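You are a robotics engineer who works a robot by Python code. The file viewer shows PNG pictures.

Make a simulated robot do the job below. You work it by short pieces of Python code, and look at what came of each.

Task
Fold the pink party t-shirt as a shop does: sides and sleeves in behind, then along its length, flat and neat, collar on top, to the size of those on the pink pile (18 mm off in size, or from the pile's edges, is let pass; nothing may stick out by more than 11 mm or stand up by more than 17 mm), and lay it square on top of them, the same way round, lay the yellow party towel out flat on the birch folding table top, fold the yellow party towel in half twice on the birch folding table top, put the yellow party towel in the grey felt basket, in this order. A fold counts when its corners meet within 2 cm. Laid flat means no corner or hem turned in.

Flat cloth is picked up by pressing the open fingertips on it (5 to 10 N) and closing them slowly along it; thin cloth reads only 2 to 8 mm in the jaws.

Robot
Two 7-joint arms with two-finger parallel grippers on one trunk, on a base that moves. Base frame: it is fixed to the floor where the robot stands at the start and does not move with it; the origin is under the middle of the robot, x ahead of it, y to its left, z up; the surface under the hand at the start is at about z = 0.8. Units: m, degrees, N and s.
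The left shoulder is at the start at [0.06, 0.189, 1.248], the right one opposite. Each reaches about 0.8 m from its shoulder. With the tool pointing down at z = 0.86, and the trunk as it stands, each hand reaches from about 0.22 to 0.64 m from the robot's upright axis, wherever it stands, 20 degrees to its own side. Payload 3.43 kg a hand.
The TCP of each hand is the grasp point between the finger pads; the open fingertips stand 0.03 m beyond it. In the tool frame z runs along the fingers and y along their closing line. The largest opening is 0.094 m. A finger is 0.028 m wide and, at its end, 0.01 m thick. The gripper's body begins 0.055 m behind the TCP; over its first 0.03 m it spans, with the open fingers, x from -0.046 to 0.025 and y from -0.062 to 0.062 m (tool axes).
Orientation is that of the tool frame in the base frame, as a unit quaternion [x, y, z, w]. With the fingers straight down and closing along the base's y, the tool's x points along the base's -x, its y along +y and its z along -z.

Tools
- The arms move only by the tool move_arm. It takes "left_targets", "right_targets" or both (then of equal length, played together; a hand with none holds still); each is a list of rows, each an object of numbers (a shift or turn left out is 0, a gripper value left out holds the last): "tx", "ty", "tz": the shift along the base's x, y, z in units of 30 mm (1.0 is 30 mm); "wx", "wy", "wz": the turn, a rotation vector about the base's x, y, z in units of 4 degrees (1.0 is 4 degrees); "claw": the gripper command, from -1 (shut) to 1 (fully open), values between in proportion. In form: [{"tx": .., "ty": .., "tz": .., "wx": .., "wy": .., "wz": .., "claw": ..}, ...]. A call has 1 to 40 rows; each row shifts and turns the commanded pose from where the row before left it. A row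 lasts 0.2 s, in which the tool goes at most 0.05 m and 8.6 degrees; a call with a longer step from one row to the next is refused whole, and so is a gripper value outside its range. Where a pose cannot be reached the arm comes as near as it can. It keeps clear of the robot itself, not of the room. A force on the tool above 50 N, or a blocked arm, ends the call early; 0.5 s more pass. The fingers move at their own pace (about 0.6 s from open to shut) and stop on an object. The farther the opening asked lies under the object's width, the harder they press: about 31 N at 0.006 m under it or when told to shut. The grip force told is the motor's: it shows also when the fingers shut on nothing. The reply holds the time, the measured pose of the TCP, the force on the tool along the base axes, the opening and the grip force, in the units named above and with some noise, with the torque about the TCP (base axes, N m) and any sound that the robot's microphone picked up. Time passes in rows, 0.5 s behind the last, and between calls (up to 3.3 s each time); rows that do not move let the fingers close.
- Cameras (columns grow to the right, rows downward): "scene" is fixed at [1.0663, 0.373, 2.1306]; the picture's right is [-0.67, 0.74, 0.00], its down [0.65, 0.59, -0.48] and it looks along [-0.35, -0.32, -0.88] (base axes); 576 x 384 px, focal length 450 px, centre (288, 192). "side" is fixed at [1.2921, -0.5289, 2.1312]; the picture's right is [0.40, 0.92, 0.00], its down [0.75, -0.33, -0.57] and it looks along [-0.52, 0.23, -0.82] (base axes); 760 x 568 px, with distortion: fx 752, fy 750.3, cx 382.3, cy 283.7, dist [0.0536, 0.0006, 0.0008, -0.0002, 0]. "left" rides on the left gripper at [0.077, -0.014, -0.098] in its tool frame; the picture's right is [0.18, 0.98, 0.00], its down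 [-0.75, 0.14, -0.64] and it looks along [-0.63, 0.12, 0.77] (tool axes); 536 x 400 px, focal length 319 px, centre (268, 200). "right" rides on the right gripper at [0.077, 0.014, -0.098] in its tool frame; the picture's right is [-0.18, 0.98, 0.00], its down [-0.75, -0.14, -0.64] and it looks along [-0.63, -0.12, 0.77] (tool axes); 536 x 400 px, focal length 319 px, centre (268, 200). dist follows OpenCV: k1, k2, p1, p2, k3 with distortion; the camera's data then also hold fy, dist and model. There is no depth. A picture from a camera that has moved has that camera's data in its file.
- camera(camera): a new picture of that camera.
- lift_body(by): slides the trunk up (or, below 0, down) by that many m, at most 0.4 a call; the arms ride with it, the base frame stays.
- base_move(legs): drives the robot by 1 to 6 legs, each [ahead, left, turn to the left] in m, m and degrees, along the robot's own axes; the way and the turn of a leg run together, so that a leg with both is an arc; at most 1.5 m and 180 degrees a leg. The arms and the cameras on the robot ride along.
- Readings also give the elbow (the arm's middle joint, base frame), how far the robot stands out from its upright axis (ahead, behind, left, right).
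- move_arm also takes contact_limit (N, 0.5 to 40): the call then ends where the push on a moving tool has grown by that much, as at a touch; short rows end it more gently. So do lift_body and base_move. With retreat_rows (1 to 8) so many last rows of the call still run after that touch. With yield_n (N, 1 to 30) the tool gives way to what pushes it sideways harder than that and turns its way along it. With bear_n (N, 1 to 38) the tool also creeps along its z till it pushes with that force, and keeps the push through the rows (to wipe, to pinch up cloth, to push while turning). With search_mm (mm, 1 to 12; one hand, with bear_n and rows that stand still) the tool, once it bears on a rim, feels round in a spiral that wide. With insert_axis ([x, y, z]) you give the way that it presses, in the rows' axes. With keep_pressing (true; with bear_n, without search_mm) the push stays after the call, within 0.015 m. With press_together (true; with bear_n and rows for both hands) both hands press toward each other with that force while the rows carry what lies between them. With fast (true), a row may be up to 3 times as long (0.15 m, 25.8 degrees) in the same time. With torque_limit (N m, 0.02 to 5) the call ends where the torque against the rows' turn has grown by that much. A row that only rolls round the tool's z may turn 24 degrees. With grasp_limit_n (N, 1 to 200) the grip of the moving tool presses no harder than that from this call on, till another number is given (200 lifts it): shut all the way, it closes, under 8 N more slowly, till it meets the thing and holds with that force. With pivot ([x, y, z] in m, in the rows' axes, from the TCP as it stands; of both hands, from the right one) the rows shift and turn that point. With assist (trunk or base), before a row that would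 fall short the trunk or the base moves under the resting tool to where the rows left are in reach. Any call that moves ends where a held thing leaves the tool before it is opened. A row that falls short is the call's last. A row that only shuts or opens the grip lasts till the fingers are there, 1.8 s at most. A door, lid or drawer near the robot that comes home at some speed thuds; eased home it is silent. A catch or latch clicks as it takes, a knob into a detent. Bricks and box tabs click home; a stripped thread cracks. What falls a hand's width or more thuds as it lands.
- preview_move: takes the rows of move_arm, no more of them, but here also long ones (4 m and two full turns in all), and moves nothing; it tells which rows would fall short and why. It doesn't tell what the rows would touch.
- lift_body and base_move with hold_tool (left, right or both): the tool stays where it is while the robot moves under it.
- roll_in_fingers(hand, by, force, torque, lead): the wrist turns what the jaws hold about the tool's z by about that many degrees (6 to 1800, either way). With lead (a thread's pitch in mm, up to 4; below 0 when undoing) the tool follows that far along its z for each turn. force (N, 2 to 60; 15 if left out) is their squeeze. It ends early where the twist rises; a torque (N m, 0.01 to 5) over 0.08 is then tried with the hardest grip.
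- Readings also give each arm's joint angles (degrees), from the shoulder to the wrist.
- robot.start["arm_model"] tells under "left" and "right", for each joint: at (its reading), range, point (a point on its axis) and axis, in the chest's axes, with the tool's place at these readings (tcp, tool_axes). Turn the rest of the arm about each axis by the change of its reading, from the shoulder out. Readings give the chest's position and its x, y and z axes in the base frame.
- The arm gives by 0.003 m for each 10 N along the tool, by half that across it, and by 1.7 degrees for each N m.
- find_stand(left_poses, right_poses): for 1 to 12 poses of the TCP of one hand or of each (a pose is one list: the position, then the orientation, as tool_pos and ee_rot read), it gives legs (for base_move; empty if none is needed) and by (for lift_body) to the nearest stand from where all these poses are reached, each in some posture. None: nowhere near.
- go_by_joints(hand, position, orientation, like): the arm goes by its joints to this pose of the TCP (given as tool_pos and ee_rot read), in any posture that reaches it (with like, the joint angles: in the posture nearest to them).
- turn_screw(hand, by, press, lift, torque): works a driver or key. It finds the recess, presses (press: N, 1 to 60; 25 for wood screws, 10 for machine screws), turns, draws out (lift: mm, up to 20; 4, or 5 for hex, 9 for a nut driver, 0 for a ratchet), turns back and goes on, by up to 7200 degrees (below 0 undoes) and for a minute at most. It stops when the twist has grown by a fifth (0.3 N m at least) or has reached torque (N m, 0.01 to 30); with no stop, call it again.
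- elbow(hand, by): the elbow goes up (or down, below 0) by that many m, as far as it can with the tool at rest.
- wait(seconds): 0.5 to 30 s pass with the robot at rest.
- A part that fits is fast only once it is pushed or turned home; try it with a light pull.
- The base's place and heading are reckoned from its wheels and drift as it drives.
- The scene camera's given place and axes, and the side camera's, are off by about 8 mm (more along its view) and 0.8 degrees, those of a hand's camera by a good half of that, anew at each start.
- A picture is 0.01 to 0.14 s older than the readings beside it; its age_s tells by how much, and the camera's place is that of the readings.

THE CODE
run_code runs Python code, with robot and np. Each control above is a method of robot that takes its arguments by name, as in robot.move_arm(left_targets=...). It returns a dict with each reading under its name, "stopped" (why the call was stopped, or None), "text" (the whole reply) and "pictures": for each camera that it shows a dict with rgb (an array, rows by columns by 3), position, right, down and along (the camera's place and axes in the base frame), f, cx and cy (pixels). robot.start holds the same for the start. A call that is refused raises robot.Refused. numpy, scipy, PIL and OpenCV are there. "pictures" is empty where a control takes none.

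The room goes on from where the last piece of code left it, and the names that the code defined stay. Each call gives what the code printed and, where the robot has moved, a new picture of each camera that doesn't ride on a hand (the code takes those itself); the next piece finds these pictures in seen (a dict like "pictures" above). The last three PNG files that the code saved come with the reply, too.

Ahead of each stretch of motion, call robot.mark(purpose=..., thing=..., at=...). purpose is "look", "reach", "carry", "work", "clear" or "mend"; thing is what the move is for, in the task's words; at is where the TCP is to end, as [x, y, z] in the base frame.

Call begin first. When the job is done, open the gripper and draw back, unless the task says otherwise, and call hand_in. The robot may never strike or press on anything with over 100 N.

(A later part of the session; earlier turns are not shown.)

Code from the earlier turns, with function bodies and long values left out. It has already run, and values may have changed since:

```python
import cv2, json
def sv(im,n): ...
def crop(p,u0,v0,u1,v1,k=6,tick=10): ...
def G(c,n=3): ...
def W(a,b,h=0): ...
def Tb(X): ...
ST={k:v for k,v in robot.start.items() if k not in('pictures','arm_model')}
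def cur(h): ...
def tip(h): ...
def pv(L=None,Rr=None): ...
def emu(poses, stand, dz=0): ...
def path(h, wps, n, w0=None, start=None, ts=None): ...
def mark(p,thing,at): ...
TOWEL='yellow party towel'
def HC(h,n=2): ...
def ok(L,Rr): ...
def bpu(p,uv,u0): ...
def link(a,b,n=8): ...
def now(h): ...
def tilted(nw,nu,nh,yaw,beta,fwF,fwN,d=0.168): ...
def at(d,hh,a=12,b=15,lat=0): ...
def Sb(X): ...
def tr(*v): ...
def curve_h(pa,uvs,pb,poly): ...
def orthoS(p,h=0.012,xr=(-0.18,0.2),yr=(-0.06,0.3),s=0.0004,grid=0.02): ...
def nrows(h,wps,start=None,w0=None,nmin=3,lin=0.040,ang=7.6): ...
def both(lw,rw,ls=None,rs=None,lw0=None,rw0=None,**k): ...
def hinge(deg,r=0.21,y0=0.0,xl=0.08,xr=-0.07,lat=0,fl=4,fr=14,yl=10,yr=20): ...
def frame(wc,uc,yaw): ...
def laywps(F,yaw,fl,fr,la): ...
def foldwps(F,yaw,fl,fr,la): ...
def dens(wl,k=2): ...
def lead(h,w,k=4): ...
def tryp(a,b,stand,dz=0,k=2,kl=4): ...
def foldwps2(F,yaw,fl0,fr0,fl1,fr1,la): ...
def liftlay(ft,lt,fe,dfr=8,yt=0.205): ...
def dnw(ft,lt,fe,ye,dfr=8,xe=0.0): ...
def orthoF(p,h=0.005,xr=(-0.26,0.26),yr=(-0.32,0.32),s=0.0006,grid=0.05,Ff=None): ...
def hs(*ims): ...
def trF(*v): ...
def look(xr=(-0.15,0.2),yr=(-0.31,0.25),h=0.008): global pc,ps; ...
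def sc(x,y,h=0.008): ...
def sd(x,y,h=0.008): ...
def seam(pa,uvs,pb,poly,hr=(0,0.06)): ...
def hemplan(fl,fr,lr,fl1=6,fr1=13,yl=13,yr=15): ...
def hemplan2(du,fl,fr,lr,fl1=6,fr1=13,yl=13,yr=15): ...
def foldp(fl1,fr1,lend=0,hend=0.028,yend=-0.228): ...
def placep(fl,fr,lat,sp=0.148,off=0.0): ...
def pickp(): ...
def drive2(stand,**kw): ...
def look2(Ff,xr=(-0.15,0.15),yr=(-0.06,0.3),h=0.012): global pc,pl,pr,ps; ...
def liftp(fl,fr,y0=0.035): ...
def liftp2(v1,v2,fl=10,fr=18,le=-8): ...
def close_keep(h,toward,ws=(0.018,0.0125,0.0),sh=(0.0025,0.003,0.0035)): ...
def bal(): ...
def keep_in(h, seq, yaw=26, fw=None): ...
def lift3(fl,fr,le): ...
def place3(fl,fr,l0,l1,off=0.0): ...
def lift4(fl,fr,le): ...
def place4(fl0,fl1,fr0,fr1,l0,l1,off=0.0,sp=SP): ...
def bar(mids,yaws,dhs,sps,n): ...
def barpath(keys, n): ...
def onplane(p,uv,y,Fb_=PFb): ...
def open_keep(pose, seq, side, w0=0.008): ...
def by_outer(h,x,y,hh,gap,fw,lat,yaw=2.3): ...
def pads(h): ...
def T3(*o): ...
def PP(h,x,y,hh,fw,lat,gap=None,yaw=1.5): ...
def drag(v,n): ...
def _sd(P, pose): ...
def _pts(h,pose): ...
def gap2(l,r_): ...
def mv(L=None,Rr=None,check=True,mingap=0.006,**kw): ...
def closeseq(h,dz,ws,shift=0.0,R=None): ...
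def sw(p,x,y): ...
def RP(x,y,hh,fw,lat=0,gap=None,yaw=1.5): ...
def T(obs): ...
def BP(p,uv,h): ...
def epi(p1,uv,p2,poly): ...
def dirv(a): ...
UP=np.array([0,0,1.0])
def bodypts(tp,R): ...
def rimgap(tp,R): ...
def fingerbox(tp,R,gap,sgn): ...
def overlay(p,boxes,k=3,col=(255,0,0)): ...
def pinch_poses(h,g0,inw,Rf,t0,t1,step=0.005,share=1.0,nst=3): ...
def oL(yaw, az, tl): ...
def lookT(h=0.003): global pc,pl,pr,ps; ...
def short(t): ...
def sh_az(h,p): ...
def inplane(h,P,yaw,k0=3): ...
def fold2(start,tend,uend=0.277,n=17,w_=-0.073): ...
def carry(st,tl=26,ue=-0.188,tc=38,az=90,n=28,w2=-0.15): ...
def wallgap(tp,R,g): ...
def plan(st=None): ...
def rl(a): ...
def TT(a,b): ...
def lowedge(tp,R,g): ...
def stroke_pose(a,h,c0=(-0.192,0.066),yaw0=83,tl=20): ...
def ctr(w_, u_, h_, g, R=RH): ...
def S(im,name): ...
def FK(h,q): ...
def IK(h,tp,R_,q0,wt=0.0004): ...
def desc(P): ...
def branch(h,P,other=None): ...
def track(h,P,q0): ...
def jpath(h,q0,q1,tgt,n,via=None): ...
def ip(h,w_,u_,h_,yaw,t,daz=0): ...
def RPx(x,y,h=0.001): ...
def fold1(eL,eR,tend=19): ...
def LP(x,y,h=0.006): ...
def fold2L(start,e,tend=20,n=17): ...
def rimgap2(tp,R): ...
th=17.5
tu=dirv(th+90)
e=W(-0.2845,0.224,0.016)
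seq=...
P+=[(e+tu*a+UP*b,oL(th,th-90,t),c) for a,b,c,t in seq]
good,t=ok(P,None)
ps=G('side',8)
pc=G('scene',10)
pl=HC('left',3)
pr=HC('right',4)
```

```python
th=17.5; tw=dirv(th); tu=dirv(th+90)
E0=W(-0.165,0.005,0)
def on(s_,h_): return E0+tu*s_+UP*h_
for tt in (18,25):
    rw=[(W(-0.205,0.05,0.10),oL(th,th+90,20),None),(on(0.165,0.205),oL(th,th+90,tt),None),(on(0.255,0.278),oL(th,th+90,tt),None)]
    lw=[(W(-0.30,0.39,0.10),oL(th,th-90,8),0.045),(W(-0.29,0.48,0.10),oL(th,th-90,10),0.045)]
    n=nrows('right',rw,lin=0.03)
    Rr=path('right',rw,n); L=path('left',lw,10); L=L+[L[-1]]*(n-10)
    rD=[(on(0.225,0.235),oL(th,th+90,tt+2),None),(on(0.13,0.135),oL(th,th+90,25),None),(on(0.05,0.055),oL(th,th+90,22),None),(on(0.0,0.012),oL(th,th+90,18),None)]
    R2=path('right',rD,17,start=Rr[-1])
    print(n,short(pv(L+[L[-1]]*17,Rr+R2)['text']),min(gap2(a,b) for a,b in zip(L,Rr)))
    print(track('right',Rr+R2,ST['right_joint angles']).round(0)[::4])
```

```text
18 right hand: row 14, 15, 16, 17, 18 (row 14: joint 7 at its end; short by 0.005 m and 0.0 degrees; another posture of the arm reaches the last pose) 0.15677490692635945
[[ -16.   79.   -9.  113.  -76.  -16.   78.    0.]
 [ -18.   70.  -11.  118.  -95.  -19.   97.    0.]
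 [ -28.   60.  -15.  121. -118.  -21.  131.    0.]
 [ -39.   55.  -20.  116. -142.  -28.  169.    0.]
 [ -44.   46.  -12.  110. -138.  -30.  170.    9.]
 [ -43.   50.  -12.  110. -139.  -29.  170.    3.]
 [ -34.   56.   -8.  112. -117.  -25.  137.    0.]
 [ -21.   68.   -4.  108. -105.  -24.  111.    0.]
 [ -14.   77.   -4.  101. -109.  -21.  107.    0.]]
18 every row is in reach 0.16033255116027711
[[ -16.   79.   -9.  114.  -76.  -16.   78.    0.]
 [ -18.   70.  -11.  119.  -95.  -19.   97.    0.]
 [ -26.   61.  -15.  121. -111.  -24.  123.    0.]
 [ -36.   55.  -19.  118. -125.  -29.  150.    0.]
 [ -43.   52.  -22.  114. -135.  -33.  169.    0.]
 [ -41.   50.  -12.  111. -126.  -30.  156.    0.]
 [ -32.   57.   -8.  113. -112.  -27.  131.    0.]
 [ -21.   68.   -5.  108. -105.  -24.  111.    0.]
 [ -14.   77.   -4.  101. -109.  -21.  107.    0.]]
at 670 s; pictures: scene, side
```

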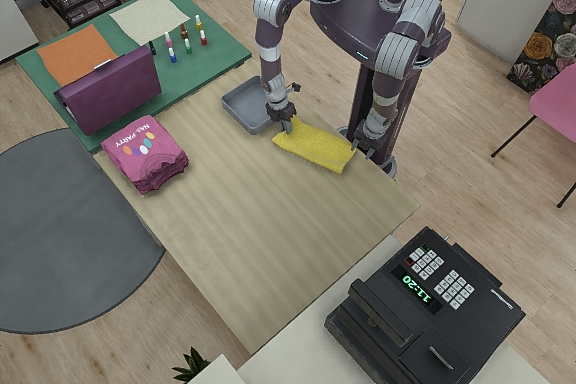

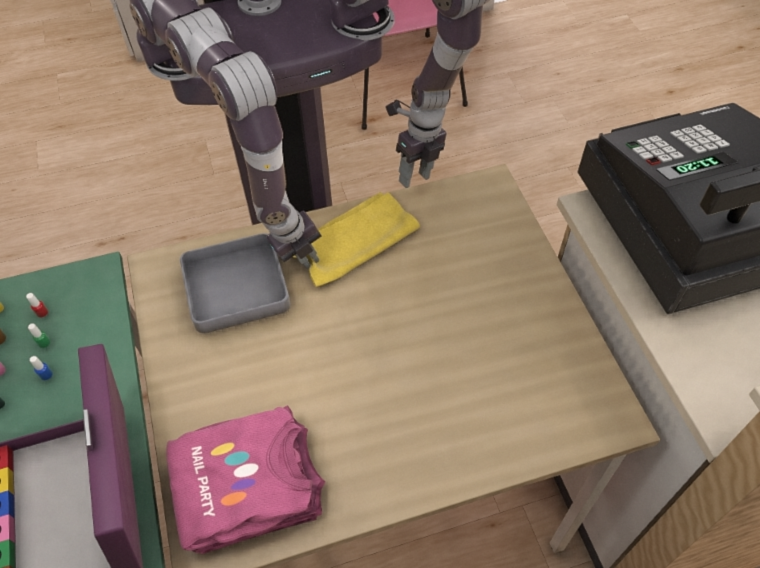

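```python
tt=31
rw=[(W(-0.205,0.05,0.10),oL(th,th+90,22),None),(on(0.165,0.205),oL(th,th+90,tt-2),None),(on(0.25,0.276),oL(th,th+90,tt),None)]
lw=[(W(-0.30,0.36,0.10),oL(th,th-90,9),0.045),(W(-0.29,0.42,0.10),oL(th,th-90,12),0.045)]
n=nrows('right',rw,lin=0.03)
Rr=path('right',rw,n); L=path('left',lw,9); L=L+[L[-1]]*(n-9)
good,t=ok(L,Rr); print(n,short(t),min(gap2(a,b) for a,b in zip(L,Rr)))
if good:
    mark('mend',TOWEL,rw[-1][0])
    r=mv(L,Rr); print(r['stopped'])
    pl=HC('left',1); pr=HC('right',1); ps=G('side',2); pc=G('scene',2)
    sv(cv2.resize(np.hstack([pl['rgb'],pr['rgb']]),None,fx=1.4,fy=1.4,interpolation=cv2.INTER_CUBIC),'b.png')
    sv(hs(crop(ps,350,100,470,260,5),crop(pc,305,90,385,190,8)),'a.png')
```

```text
17 every row is in reach 0.11896903822418677
left tip [-0.2896  0.4205  0.0995] F [0.1, 0.3, -0.2] w 0.0449 gf 0.1 J [46.9, 64.3, -11.8, 128.3, -116.0, -11.2, 85.9]
right tip [-0.2397  0.2429  0.2755] F [0.7, 0.2, -0.4] w 0.0113 gf 16.7 J [-41.1, 49.5, -17.4, 114.2, -122.6, -33.7, 155.0]
t 674.3 base [-0.0264, -0.2237, -6.0] chest [-0.0261, -0.2229, 1.266]
None
at 674 s; pictures: scene, side, b.png, a.png
```

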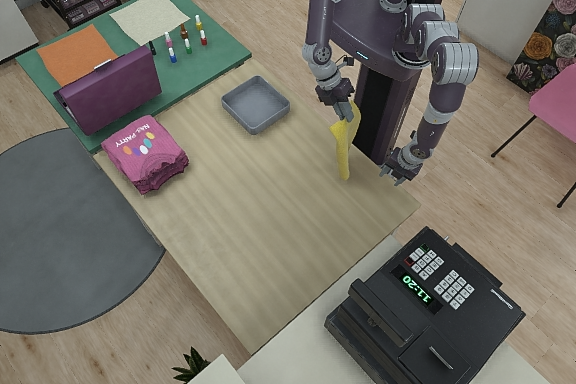

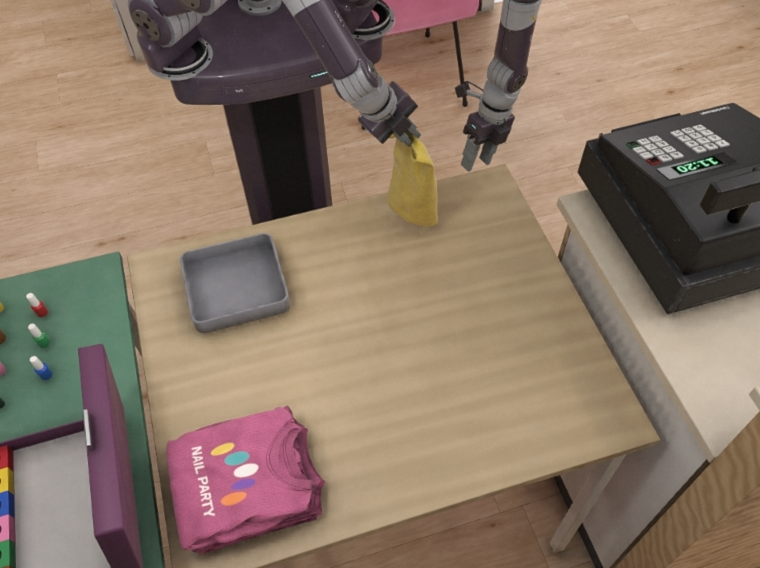

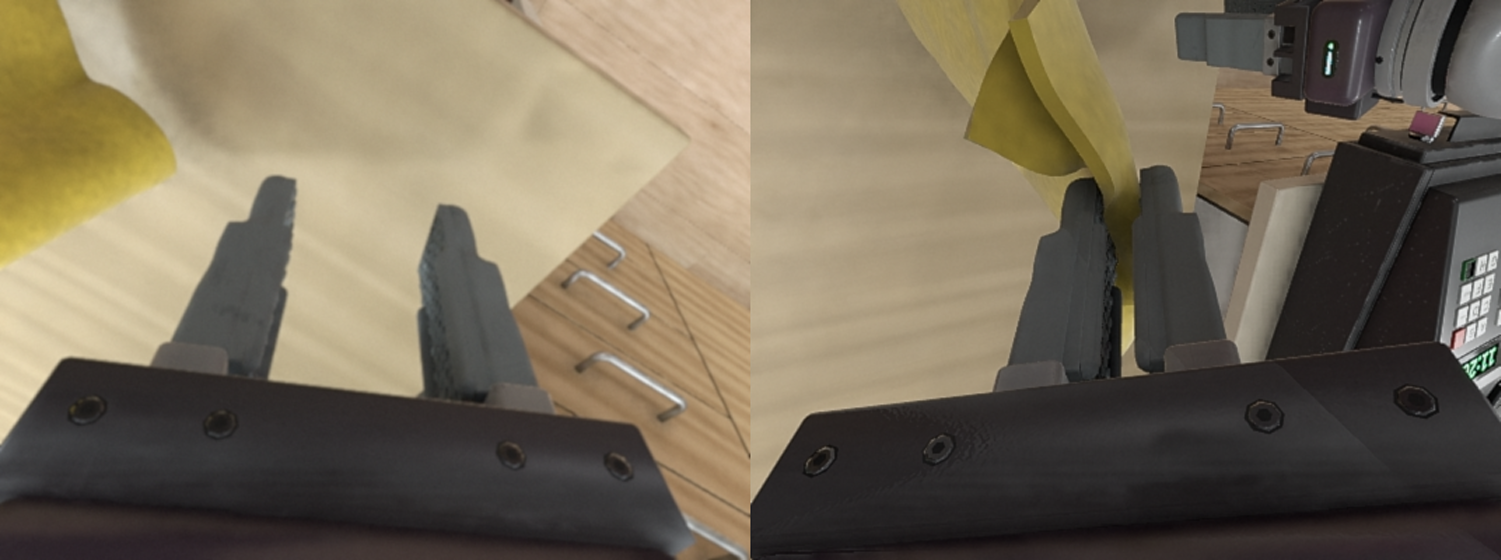

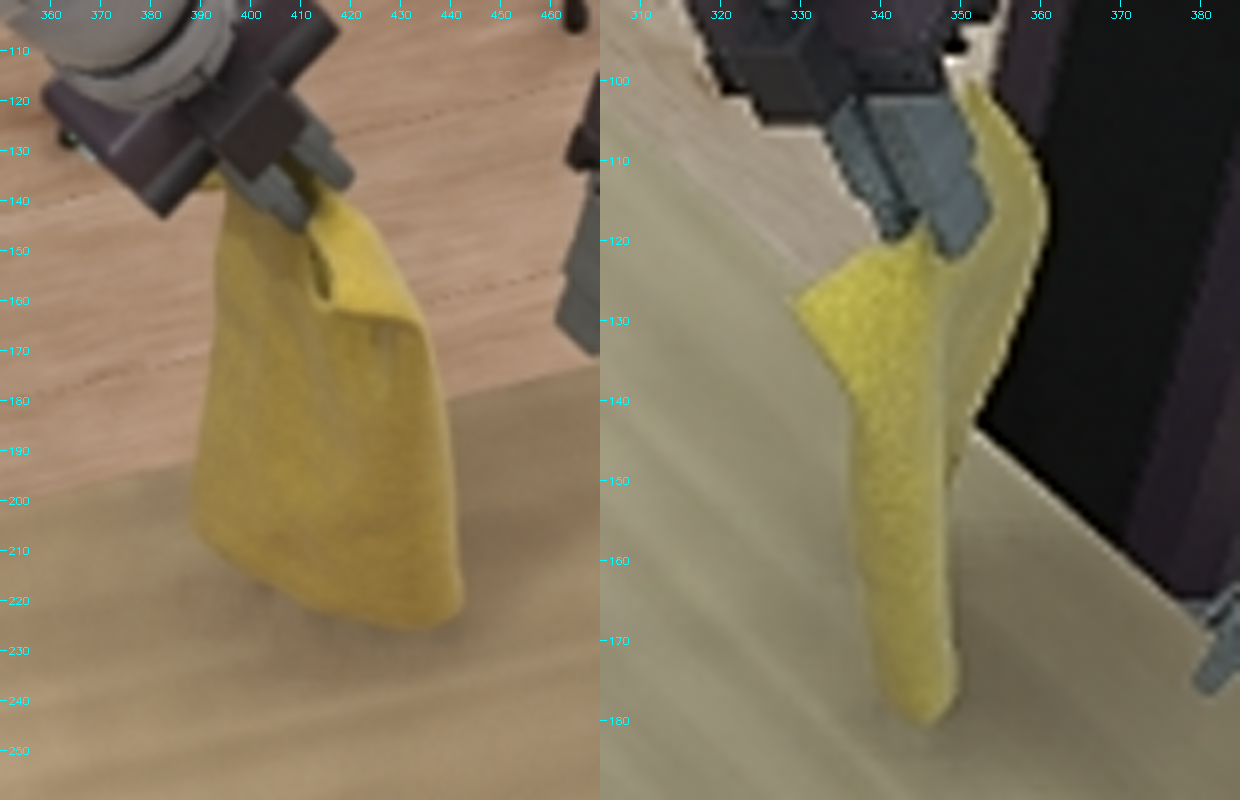

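```python
pl=HC('left',1); pr=HC('right',1); ps=G('side',2); pc=G('scene',2)
sv(cv2.resize(np.hstack([pl['rgb'],pr['rgb']]),None,fx=1.4,fy=1.4,interpolation=cv2.INTER_CUBIC),'b.png')
sv(hs(crop(ps,375,160,455,240,9),crop(pc,320,130,375,190,12)),'a.png')
print(T([(ps,(437,225)),(pc,(345,181))]),BP(ps,(389,205),0.025),BP(ps,(389,205),0.04))
```

```text
(array([-0.2147,  0.3009,  0.0217]), [0.0003, 0.0003]) [-0.3     0.2158  0.025 ] [-0.2877  0.2121  0.04  ]
at 677 s; pictures: b.png, a.png
```

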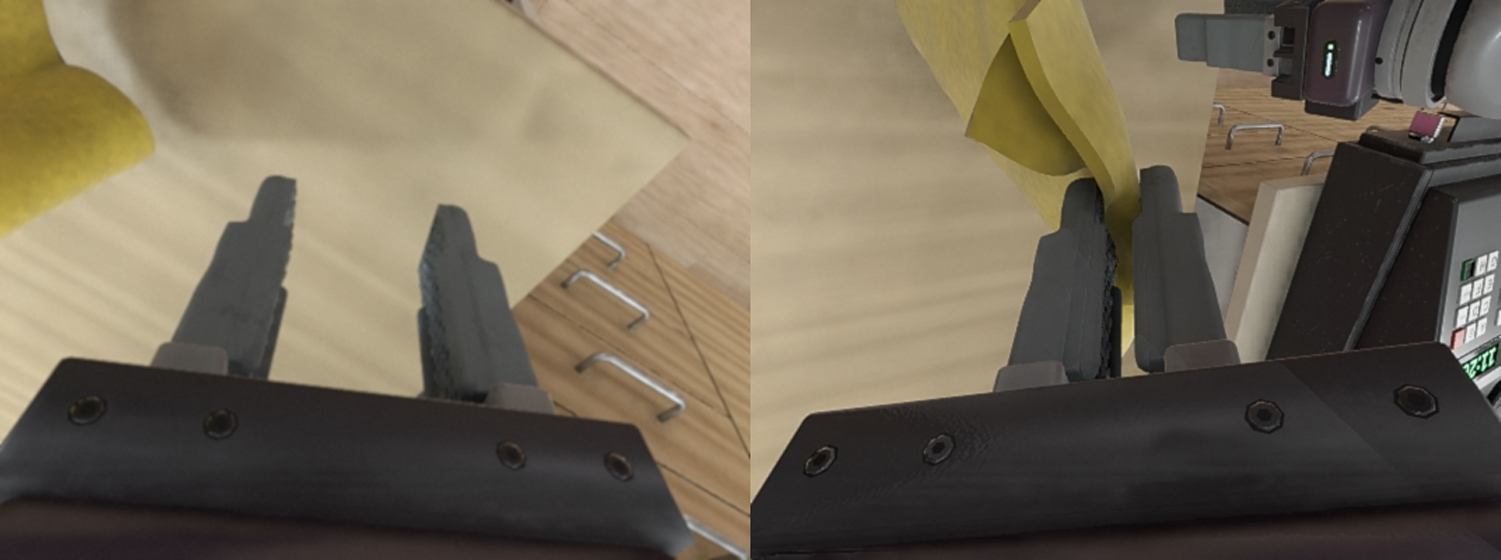

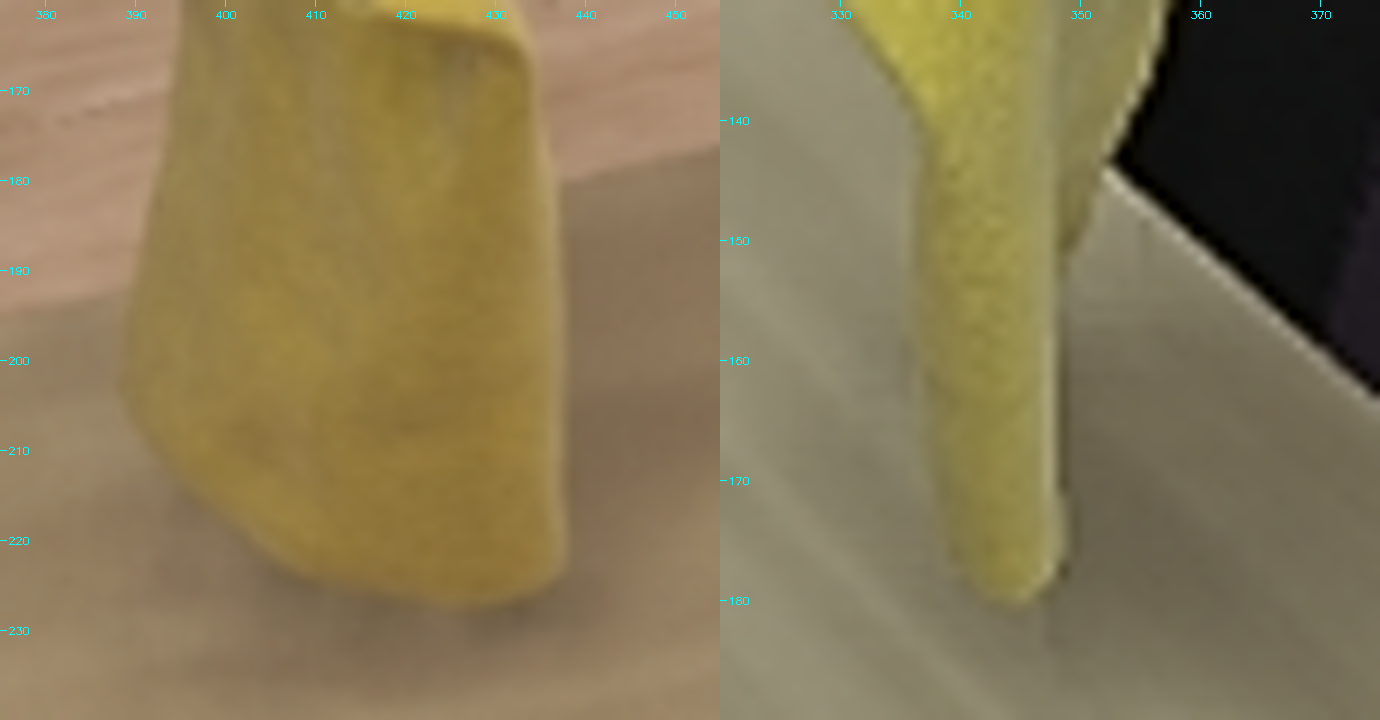

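```python
rD=[(on(0.212,0.245),oL(th,th+90,31),None),(on(0.125,0.15),oL(th,th+90,28),None),(on(0.045,0.06),oL(th,th+90,23),None),(on(-0.003,0.014),oL(th,th+90,18),None)]
R2=path('right',rD,19)
good,t=ok(None,R2); print(short(t),min(rimgap2(a[0],a[1]) for a in R2))
if good:
    mark('mend',TOWEL,rD[-1][0])
    r=mv(None,R2); print(r['stopped'])
    kt=dict(wr=(-0.35,-0.07),ur=(-0.06,0.30),s=0.0005)
    lookT(0.007)
    sv(np.array(crop(ps,290,185,440,310,7)),'c.png')
```

```text
every row is in reach 0.028680750233841465
left tip [-0.2891  0.4206  0.0998] F [0.1, 0.6, 0.1] w 0.0449 gf 0.0 J [47.1, 64.3, -11.8, 128.3, -116.5, -11.3, 86.3]
right tip [-0.1646  0.002   0.0144] F [0.1, 0.2, 0.3] w 0.0113 gf 16.6 J [-11.8, 79.1, -4.9, 100.1, -111.7, -19.4, 107.3]
t 681.5 base [-0.0264, -0.2237, -6.0] chest [-0.0256, -0.2238, 1.266]
None
at 682 s; pictures: scene, side, a.png, b.png, c.png
```

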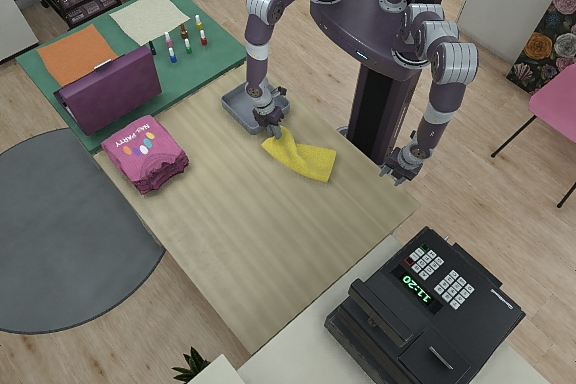

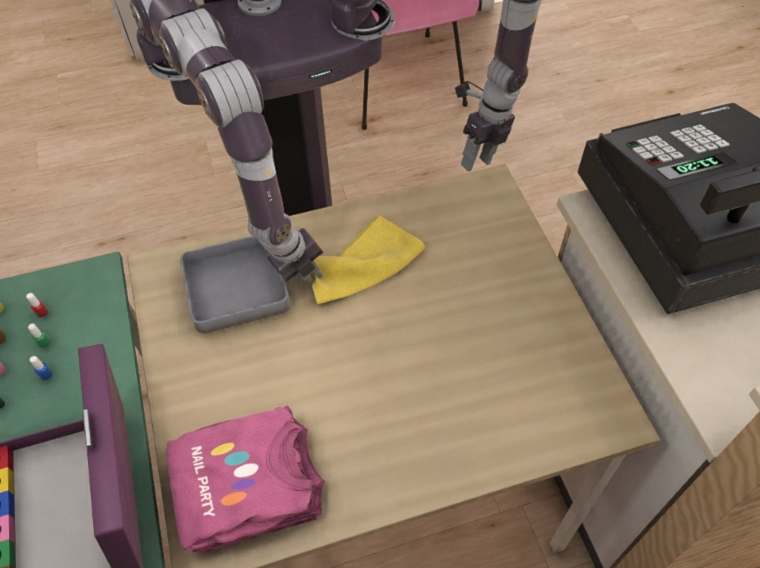

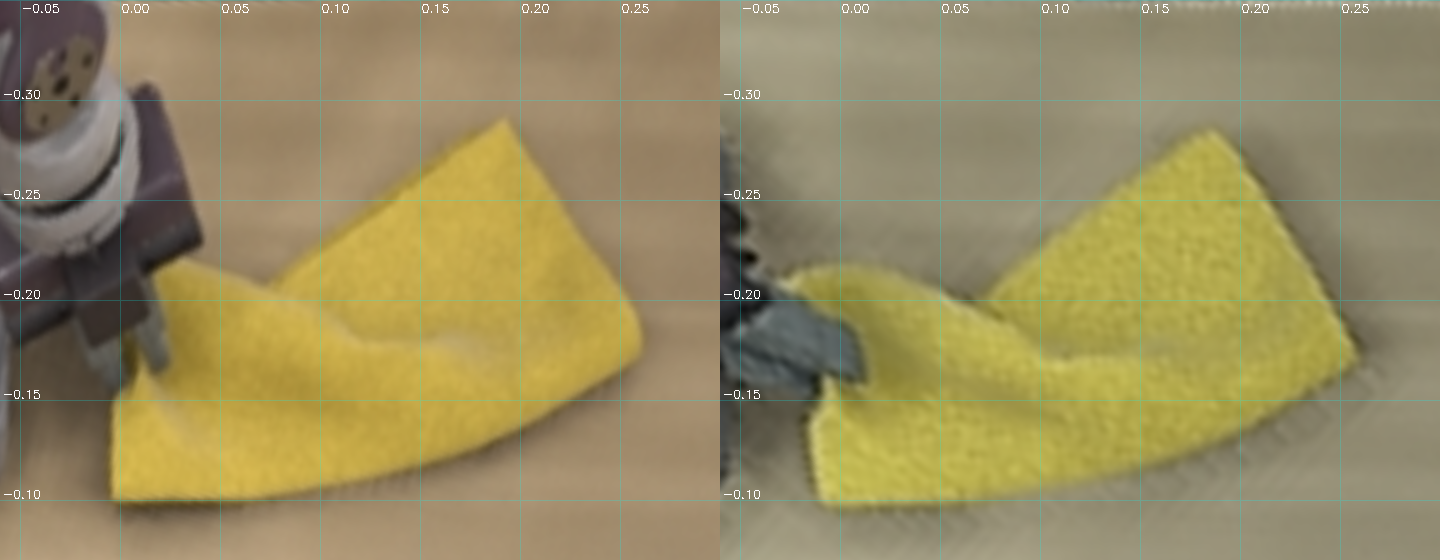

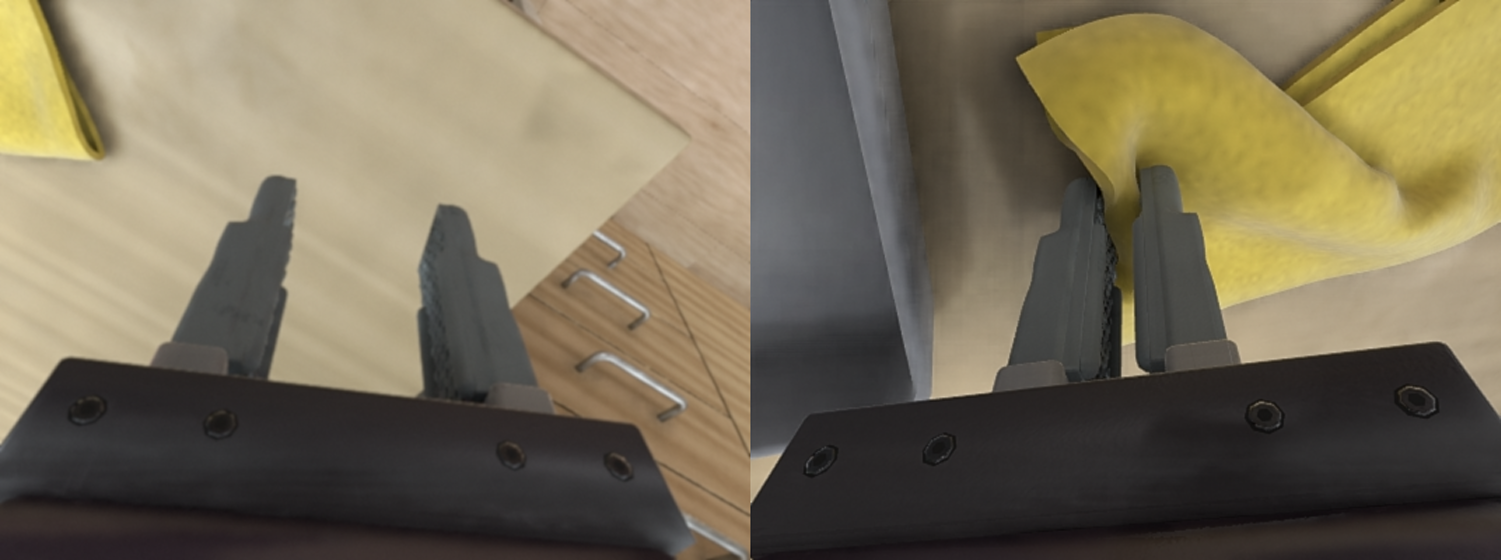

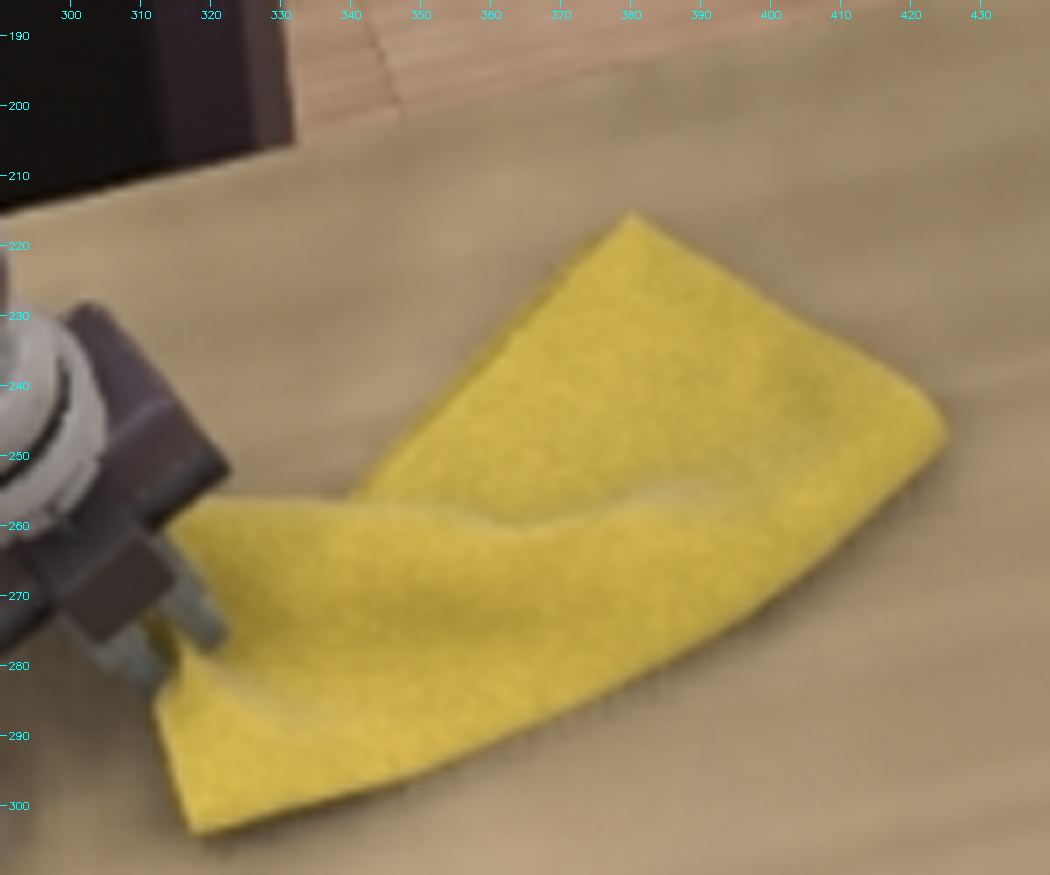

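```python
th=32; tw=dirv(th); tu=dirv(th+90)
rw=[(W(-0.13,-0.002,0.032),oL(26,116,19),None),(W(-0.100,0.003,0.022),oL(th,th+90,19),None),(W(-0.089,-0.008,0.013),oL(th,th+90,18),None)]
R2=path('right',rw,9)
good,t=ok(None,R2); print(short(t),min(rimgap2(a[0],a[1]) for a in R2))
if good:
    mark('mend',TOWEL,rw[-1][0])
    r=mv(None,R2); print(r['stopped'])
    kt=dict(wr=(-0.33,-0.0),ur=(-0.07,0.29),s=0.0005)
    lookT(0.007)
    sv(np.array(crop(ps,290,200,440,340,6)),'c.png')
```

```text
every row is in reach 0.03288943157178474
left tip [-0.2891  0.4207  0.0999] F [0.3, 0.7, -0.1] w 0.0449 gf 0.0 J [47.1, 64.3, -11.8, 128.3, -116.5, -11.3, 86.2]
right tip [-0.0893 -0.0077  0.0129] F [0.2, 0.4, -0.1] w 0.0113 gf 16.8 J [-9.1, 89.7, -12.6, 77.4, -150.6, -36.1, 132.3]
t 683.8 base [-0.0264, -0.2237, -6.0] chest [-0.0254, -0.2239, 1.266]
None
at 684 s; pictures: scene, side, a.png, b.png, c.png
```

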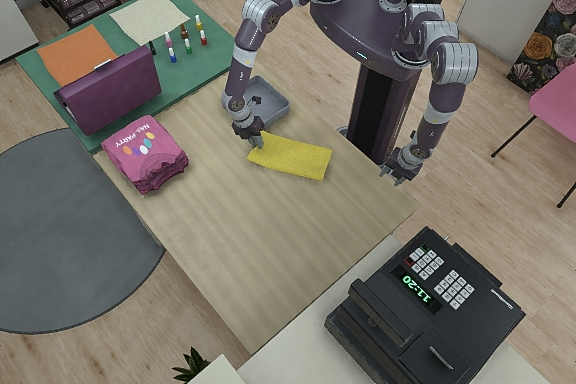

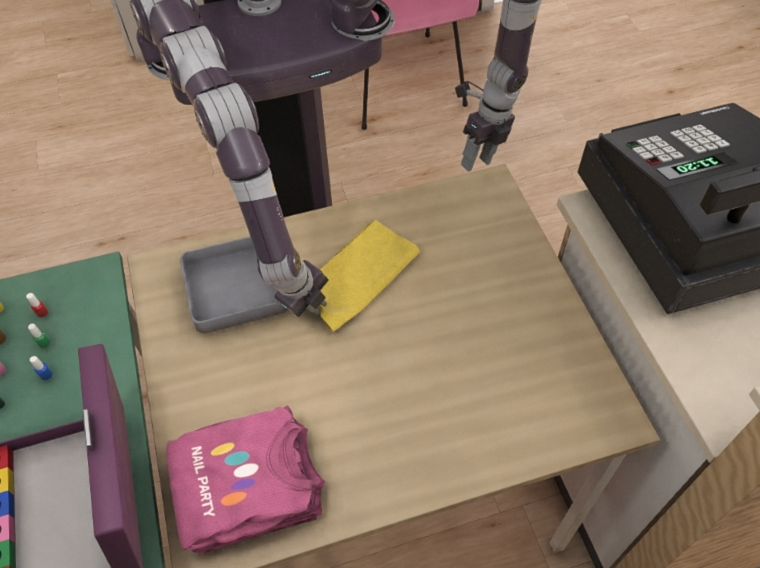

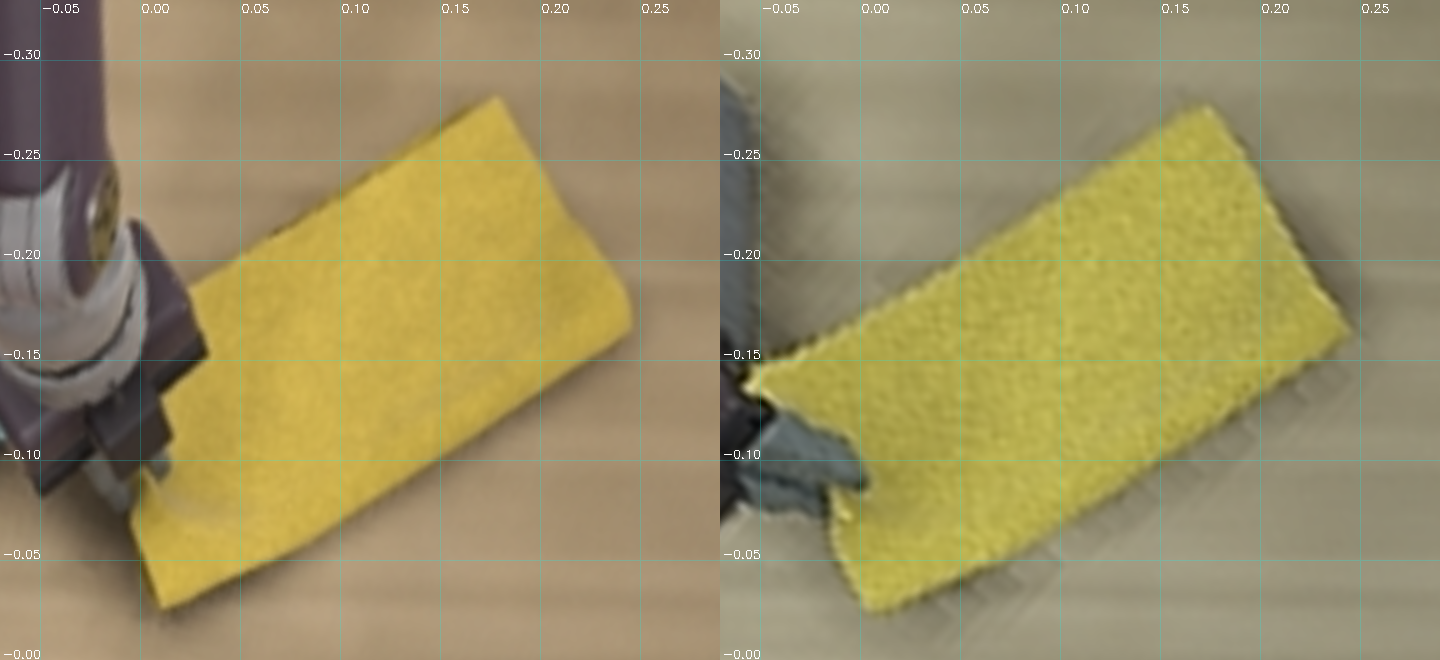

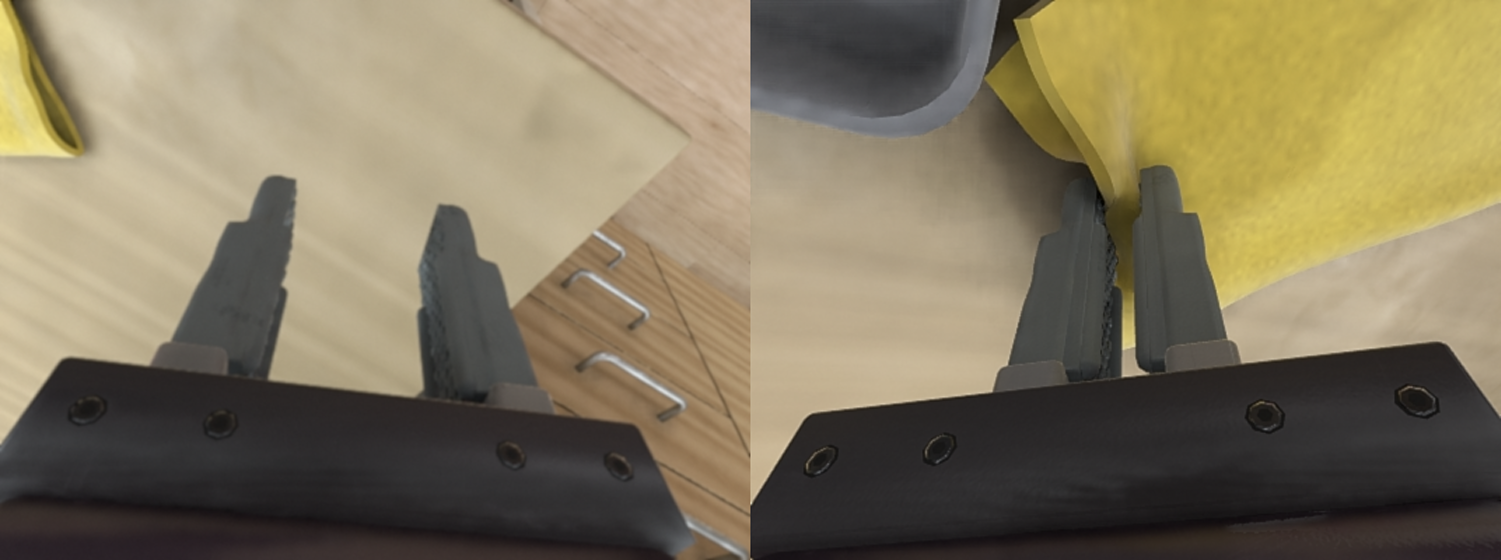

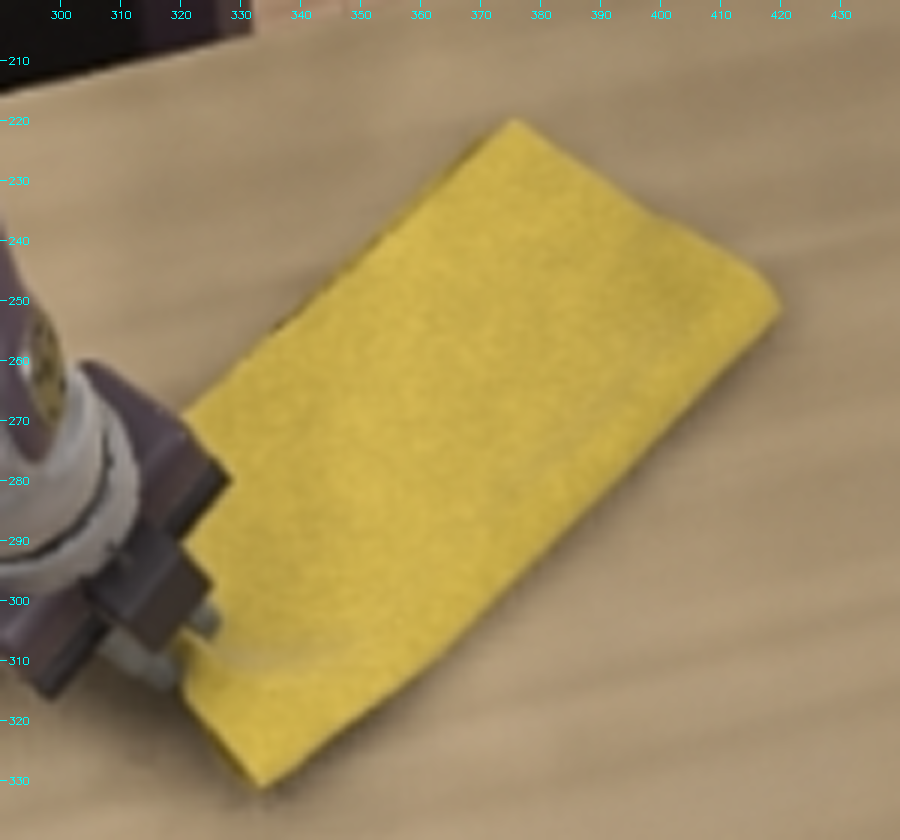

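```python
th=31.5; tw=dirv(th); tu=dirv(th+90)
P0=tip('right')-UP*Tb(tip('right'))[2]
def fold2R(start,D=0.211,tend=18,n=17):
    prof=[(0.08,0.042,15),(0.29,0.077,9),(0.53,0.087,0),(0.79,0.071,-tend*0.5),(0.945,0.043,-tend*0.85),(1.0,0.021,-tend)]
    return path('right',[(P0+tu*D*s_+UP*h_,oL(th,th+90,t),None) for s_,h_,t in prof],n,start=start)
st=(tip('right'),cur('right')[1],None)
F2_=fold2R(st)
print(short(pv(None,F2_)['text']))
qr=np.array(ST['right_joint angles']); ql=np.array(ST['left_joint angles'])
hemC=P0+tu*0.253
gp=hemC-tu*0.005
LPn=[(gp+UP*0.03,oL(th,th-90,13),None),(gp+UP*0.005,oL(th,th-90,14),None),(gp-tu*0.02+UP*0.005,oL(th,th-90,29),None),(gp-tu*0.08+UP*0.12,oL(th-8,th-98,25),None),(W(-0.197,0.0,0.19),oL(8,-82,20),None),(W(-0.197,-0.19,0.17),oL(0,-90,20),None),(W(-0.197,-0.16,0.08),oL(0,-90,25),None),(W(-0.197,-0.115,0.025),oL(0,-90,25),None)]
for stand in [(-0.575,0.037,0.3),(-0.50,0.037,0.3),(-0.46,0.037,0.3),(-0.46,0.09,0.3),(-0.44,0.0,15),(-0.42,-0.03,25)]:
    A=[emu([st],(-0.575+(stand[0]+0.575)*t,0.037+(stand[1]-0.037)*t,0.3+(stand[2]-0.3)*t))[0] for t in np.linspace(0.1,1,10)]
    Q=track('right',A+emu(F2_,stand),qr)
    print(stand,'J5',Q[[9,12,15,18,21,26],4].round(0),'J6',Q[[9,12,15,18,21,26],5].round(0),'J7',Q[[9,26],6].round(0),'err',Q[:,7].max().round(1))
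    print('   ',short(pv(None,A+emu(F2_,stand))['text'])[:200])
```

```text
right hand: row 8, 9, 10, 11, 12, 13, 14, 15, 16, 17 (row 8: joint 5 at its end; short by 0.018 m and 3.0 degrees; another posture of the arm reaches the last pose)
(-0.575, 0.037, 0.3) J5 [-151. -152. -157. -162. -162. -159.] J6 [-36. -32. -25. -16. -10.  -4.] J7 [133. 170.] err 39.0
    right hand: row 18, 19, 20, 21, 22, 23, 24, 25, 26, 27 (row 18: joint 5 at its end; short by 0.018 m and 3.0 degrees; another posture of the arm reaches the last pose)
(-0.5, 0.037, 0.3) J5 [-131. -129. -132. -162.  -30.  -31.] J6 [-23. -19. -13.  -7.  19.  30.] J7 [112.  60.] err 16.5
    right hand: row 19, 20, 21, 22, 23, 24, 25, 26, 27 (row 19: joint 5 at its end; short by 0.017 m and 3.0 degrees; another posture of the arm reaches the last pose)
(-0.46, 0.037, 0.3) J5 [-111. -105.  -97. -158.  -35.  -32.] J6 [-18. -15. -10.  -2.  15.  28.] J7 [92. 66.] err 2.7
    right hand: row 19, 20, 21, 22, 23, 24, 25, 26, 27 (row 19: the arm can't take that pose from this posture; short by 0.017 m and 3.0 degrees; another posture of the arm reaches the last pose)
(-0.46, 0.09, 0.3) J5 [-115. -105.  -81.    9.  109.  131.] J6 [-18. -15. -10.  -3. -10. -20.] J7 [ 87. -98.] err 0.0
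    every row is in reach
(-0.44, 0.0, 15) J5 [-69. -60. -45.  12. 144. 152.] J6 [-19. -18. -14.  -2. -13. -28.] J7 [  54. -109.] err 0.0
    every row is in reach
(-0.42, -0.03, 25) J5 [-47. -40. -29.   5. 147. 157.] J6 [-25. -24. -20.  -6. -13. -29.] J7 [  37. -106.] err 0.0
    every row is in reach
at 684 s; pictures: scene, side
```

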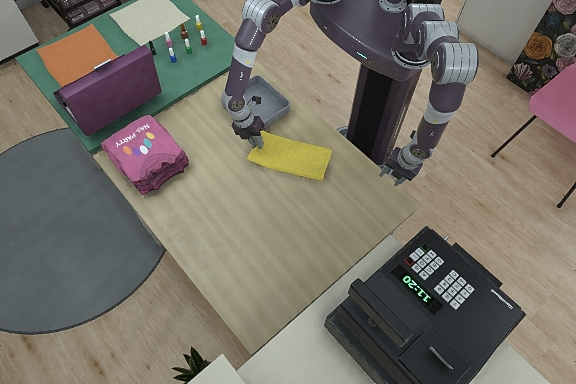

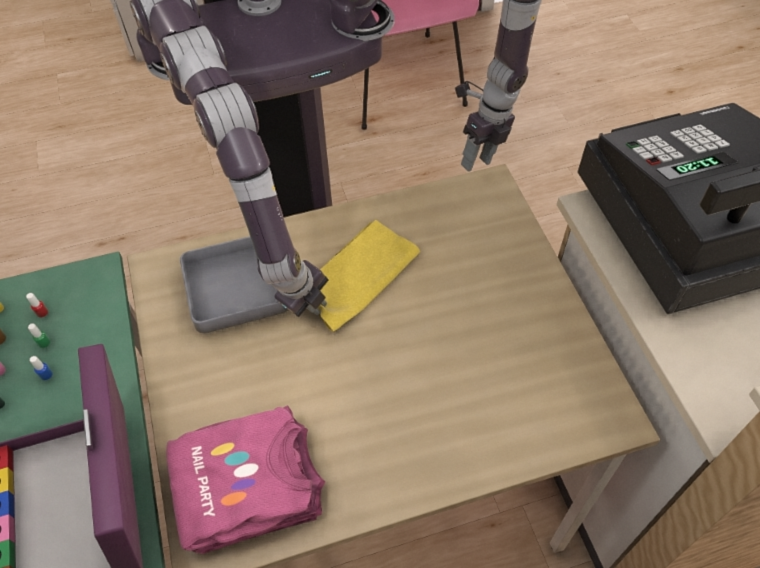

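```python
def relR(p,tend=18):
    seq=[(0.002,0.001,0.020,0),(0.008,0.003,0.034,2),(0.016,0.007,0.046,5),(0.024,0.016,0.05,8),(0.028,0.032,0.05,11),(0.024,0.05,0.05,14)]
    return [(p+tu*a+UP*b,oL(th,th+90,-tend+t),c) for a,b,c,t in seq]
lst=(tip('left'),cur('left')[1],None)
for stand in [(-0.45,0.04,12),(-0.44,0.03,15),(-0.44,0.05,10),(-0.43,0.02,22)]:
    A=[emu([st],(-0.575+(stand[0]+0.575)*t,0.037+(stand[1]-0.037)*t,0.3+(stand[2]-0.3)*t))[0] for t in np.linspace(0.1,1,10)]
    B=emu(F2_+relR(F2_[-1][0]),stand)
    Q=track('right',A+B,qr)
    print(stand,'J5',Q[[9,12,15,18,21,26,-1],4].round(0),'J6',Q[[9,12,15,18,21,26,-1],5].round(0),'err',Q[:,7].max().round(1))
    print('   R',short(pv(None,A+B)['text'])[:200])
    E=emu(LPn,stand); Lp=link(lst,E[0],6)
    for a,b in zip(E[:-1],E[1:]): Lp+=link(a,b,4)
    away=[(W(-0.25,-0.40,0.15),oL(0,0,0),None)]*len(Lp)
    print('   L',short(pv(Lp,away)['text'])[:260])
    Q=track('left',Lp,ql); print('   ',Q[[5,13,17,21,25,-1],4].round(0),Q[[5,13,17,21,25,-1],5].round(0),Q[[5,13,17,21,25,-1],6].round(0),Q[:,7].max().round(1))
```

```text
(-0.45, 0.04, 12) J5 [-80. -68. -47.   5. 124. 143. 157.] J6 [-17. -16. -13.  -6. -10. -23.  -8.] err 0.0
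   R every row is in reach
   L left hand: row 20, 21, 22, 23, 24, 25, 26, 27, 28, 29, 30 (row 20: the arm would meet the robot's body; short by 0.027 m and 3.0 degrees; another posture of the arm reaches the last pose) | right hand: row 1, 2, 3, 4, 5, 6, 7, 8, 9, 10, 11, 12, 13, 14, 15, 16,
    [ -17.  -35.  -35.  -48. -112.  -41.] [-43. -54. -41. -19. -12. -26.] [ 41.  40.  57.  91. 170.  88.] 2.3
(-0.44, 0.03, 15) J5 [-68. -57. -38.   4. 123. 145. 158.] J6 [-19. -18. -16.  -7. -10. -23.  -8.] err 0.0
   R every row is in reach
   L left hand: row 20, 21, 22, 23, 24, 25, 26, 27, 28, 29, 30, 31, 32 (row 20: the arm would meet the robot's body; short by 0.035 m and 4.0 degrees; another posture of the arm reaches the last pose) | right hand: row 1, 2, 3, 4, 5, 6, 7, 8, 9, 10, 11, 12, 13, 14,
    [ -17.  -37.  -37.  -48. -113.  -40.] [-43. -52. -40. -20. -12. -27.] [ 39.  39.  56.  89. 170.  86.] 1.0
(-0.44, 0.05, 10) J5 [-78. -65. -43.   4. 116. 141. 153.] J6 [-17. -16. -14.  -7.  -9. -21.  -7.] err 0.0
   R every row is in reach
   L left hand: row 19, 20, 21, 22, 23, 24, 25, 26, 27, 28, 29, 30 (row 19: the arm would meet the robot's body; short by 0.006 m and 1.0 degrees; another posture of the arm reaches the last pose) | right hand: row 1, 2, 3, 4, 5, 6, 7, 8, 9, 10, 11, 12, 13, 14, 15,
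    [ -15.  -33.  -32.  -42. -110.  -37.] [-48. -58. -44. -20. -11. -27.] [ 42.  38.  55.  89. 170.  87.] 2.5
(-0.43, 0.02, 22) J5 [-53. -43. -28.   2. 111. 145. 152.] J6 [-22. -22. -21. -12.  -8. -21.  -6.] err 0.0
   R every row is in reach
   L left hand: row 20, 21, 22, 23, 24, 25, 26, 27, 28, 29, 30, 31, 32, 33 (row 20: the arm would meet the robot's body; short by 0.04 m and 4.0 degrees; the last pose is in reach with the trunk moved by -0.55 m) | right hand: row 1, 2, 3, 4, 5, 6, 7, 8, 9, 10, 11,
    [ -19.  -39.  -41.  -54. -115.  -44.] [-39. -49. -37. -19. -13. -26.] [ 38.  41.  58.  92. 170.  86.] 0.6
at 684 s; pictures: scene, side
```

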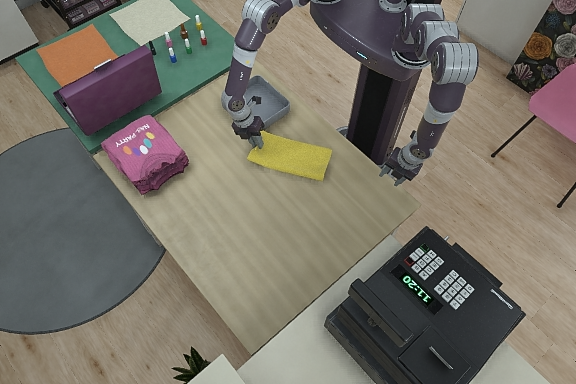

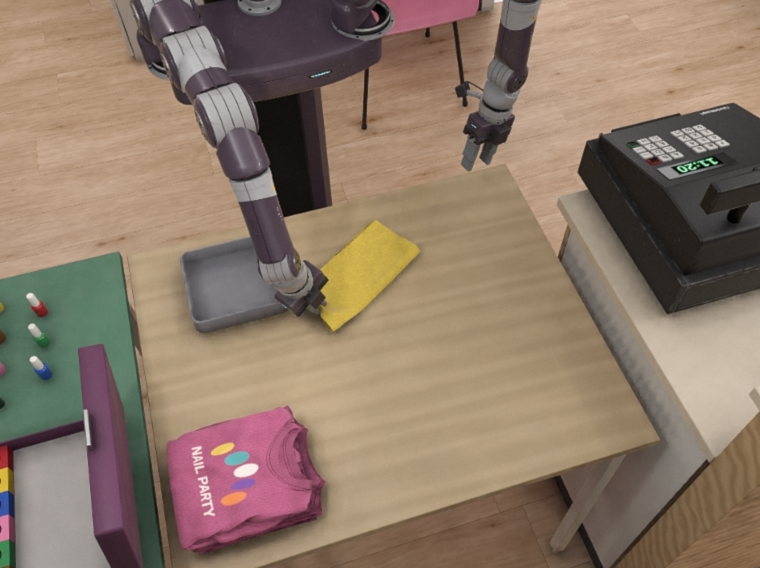

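```python
stand=(-0.455,0.09,4)
A=[emu([st],(-0.575+(stand[0]+0.575)*t,0.037+(stand[1]-0.037)*t,0.3+(stand[2]-0.3)*t))[0] for t in np.linspace(0.1,1,10)]
B=emu(F2_+relR(F2_[-1][0]),stand)
Q=track('right',A+B,qr)
print('J5',Q[[9,12,15,18,21,26,-1],4].round(0),'J6',Q[[9,12,15,18,21,26,-1],5].round(0),'err',Q[:,7].max().round(1))
good,t=ok(None,A+B); print(short(t), Tb(np.array(ST['left_elbow'])))
if good:
    mark('work',TOWEL,tip('right'))
    r=drive2(stand,hold_tool='right')
    lookT(0.007)
```

```text
J5 [-105.  -92.  -61.    5.   95.  128.  130.] J6 [-17. -14. -11.  -7.  -9. -19.  -4.] err 0.0
every row is in reach [-0.32466055  0.44199845  0.6021    ]
left tip [-0.1897  0.4858  0.1001] F [0.2, 0.4, 0.1] w 0.0449 gf 0.1 J [47.1, 64.3, -11.8, 128.3, -116.5, -11.3, 86.3]
right tip [-0.0884 -0.0092  0.013 ] F [0.4, 0.6, 0.4] w 0.0113 gf 17.1 J [-0.3, 72.2, 6.6, 105.0, -105.6, -16.6, 77.5]
t 687.1 base [0.1008, -0.1895, -2.5] chest [0.1018, -0.1896, 1.2662]
stand [-0.454  0.088] 4.0 None
at 687 s; pictures: scene, side, a.png, b.png
```

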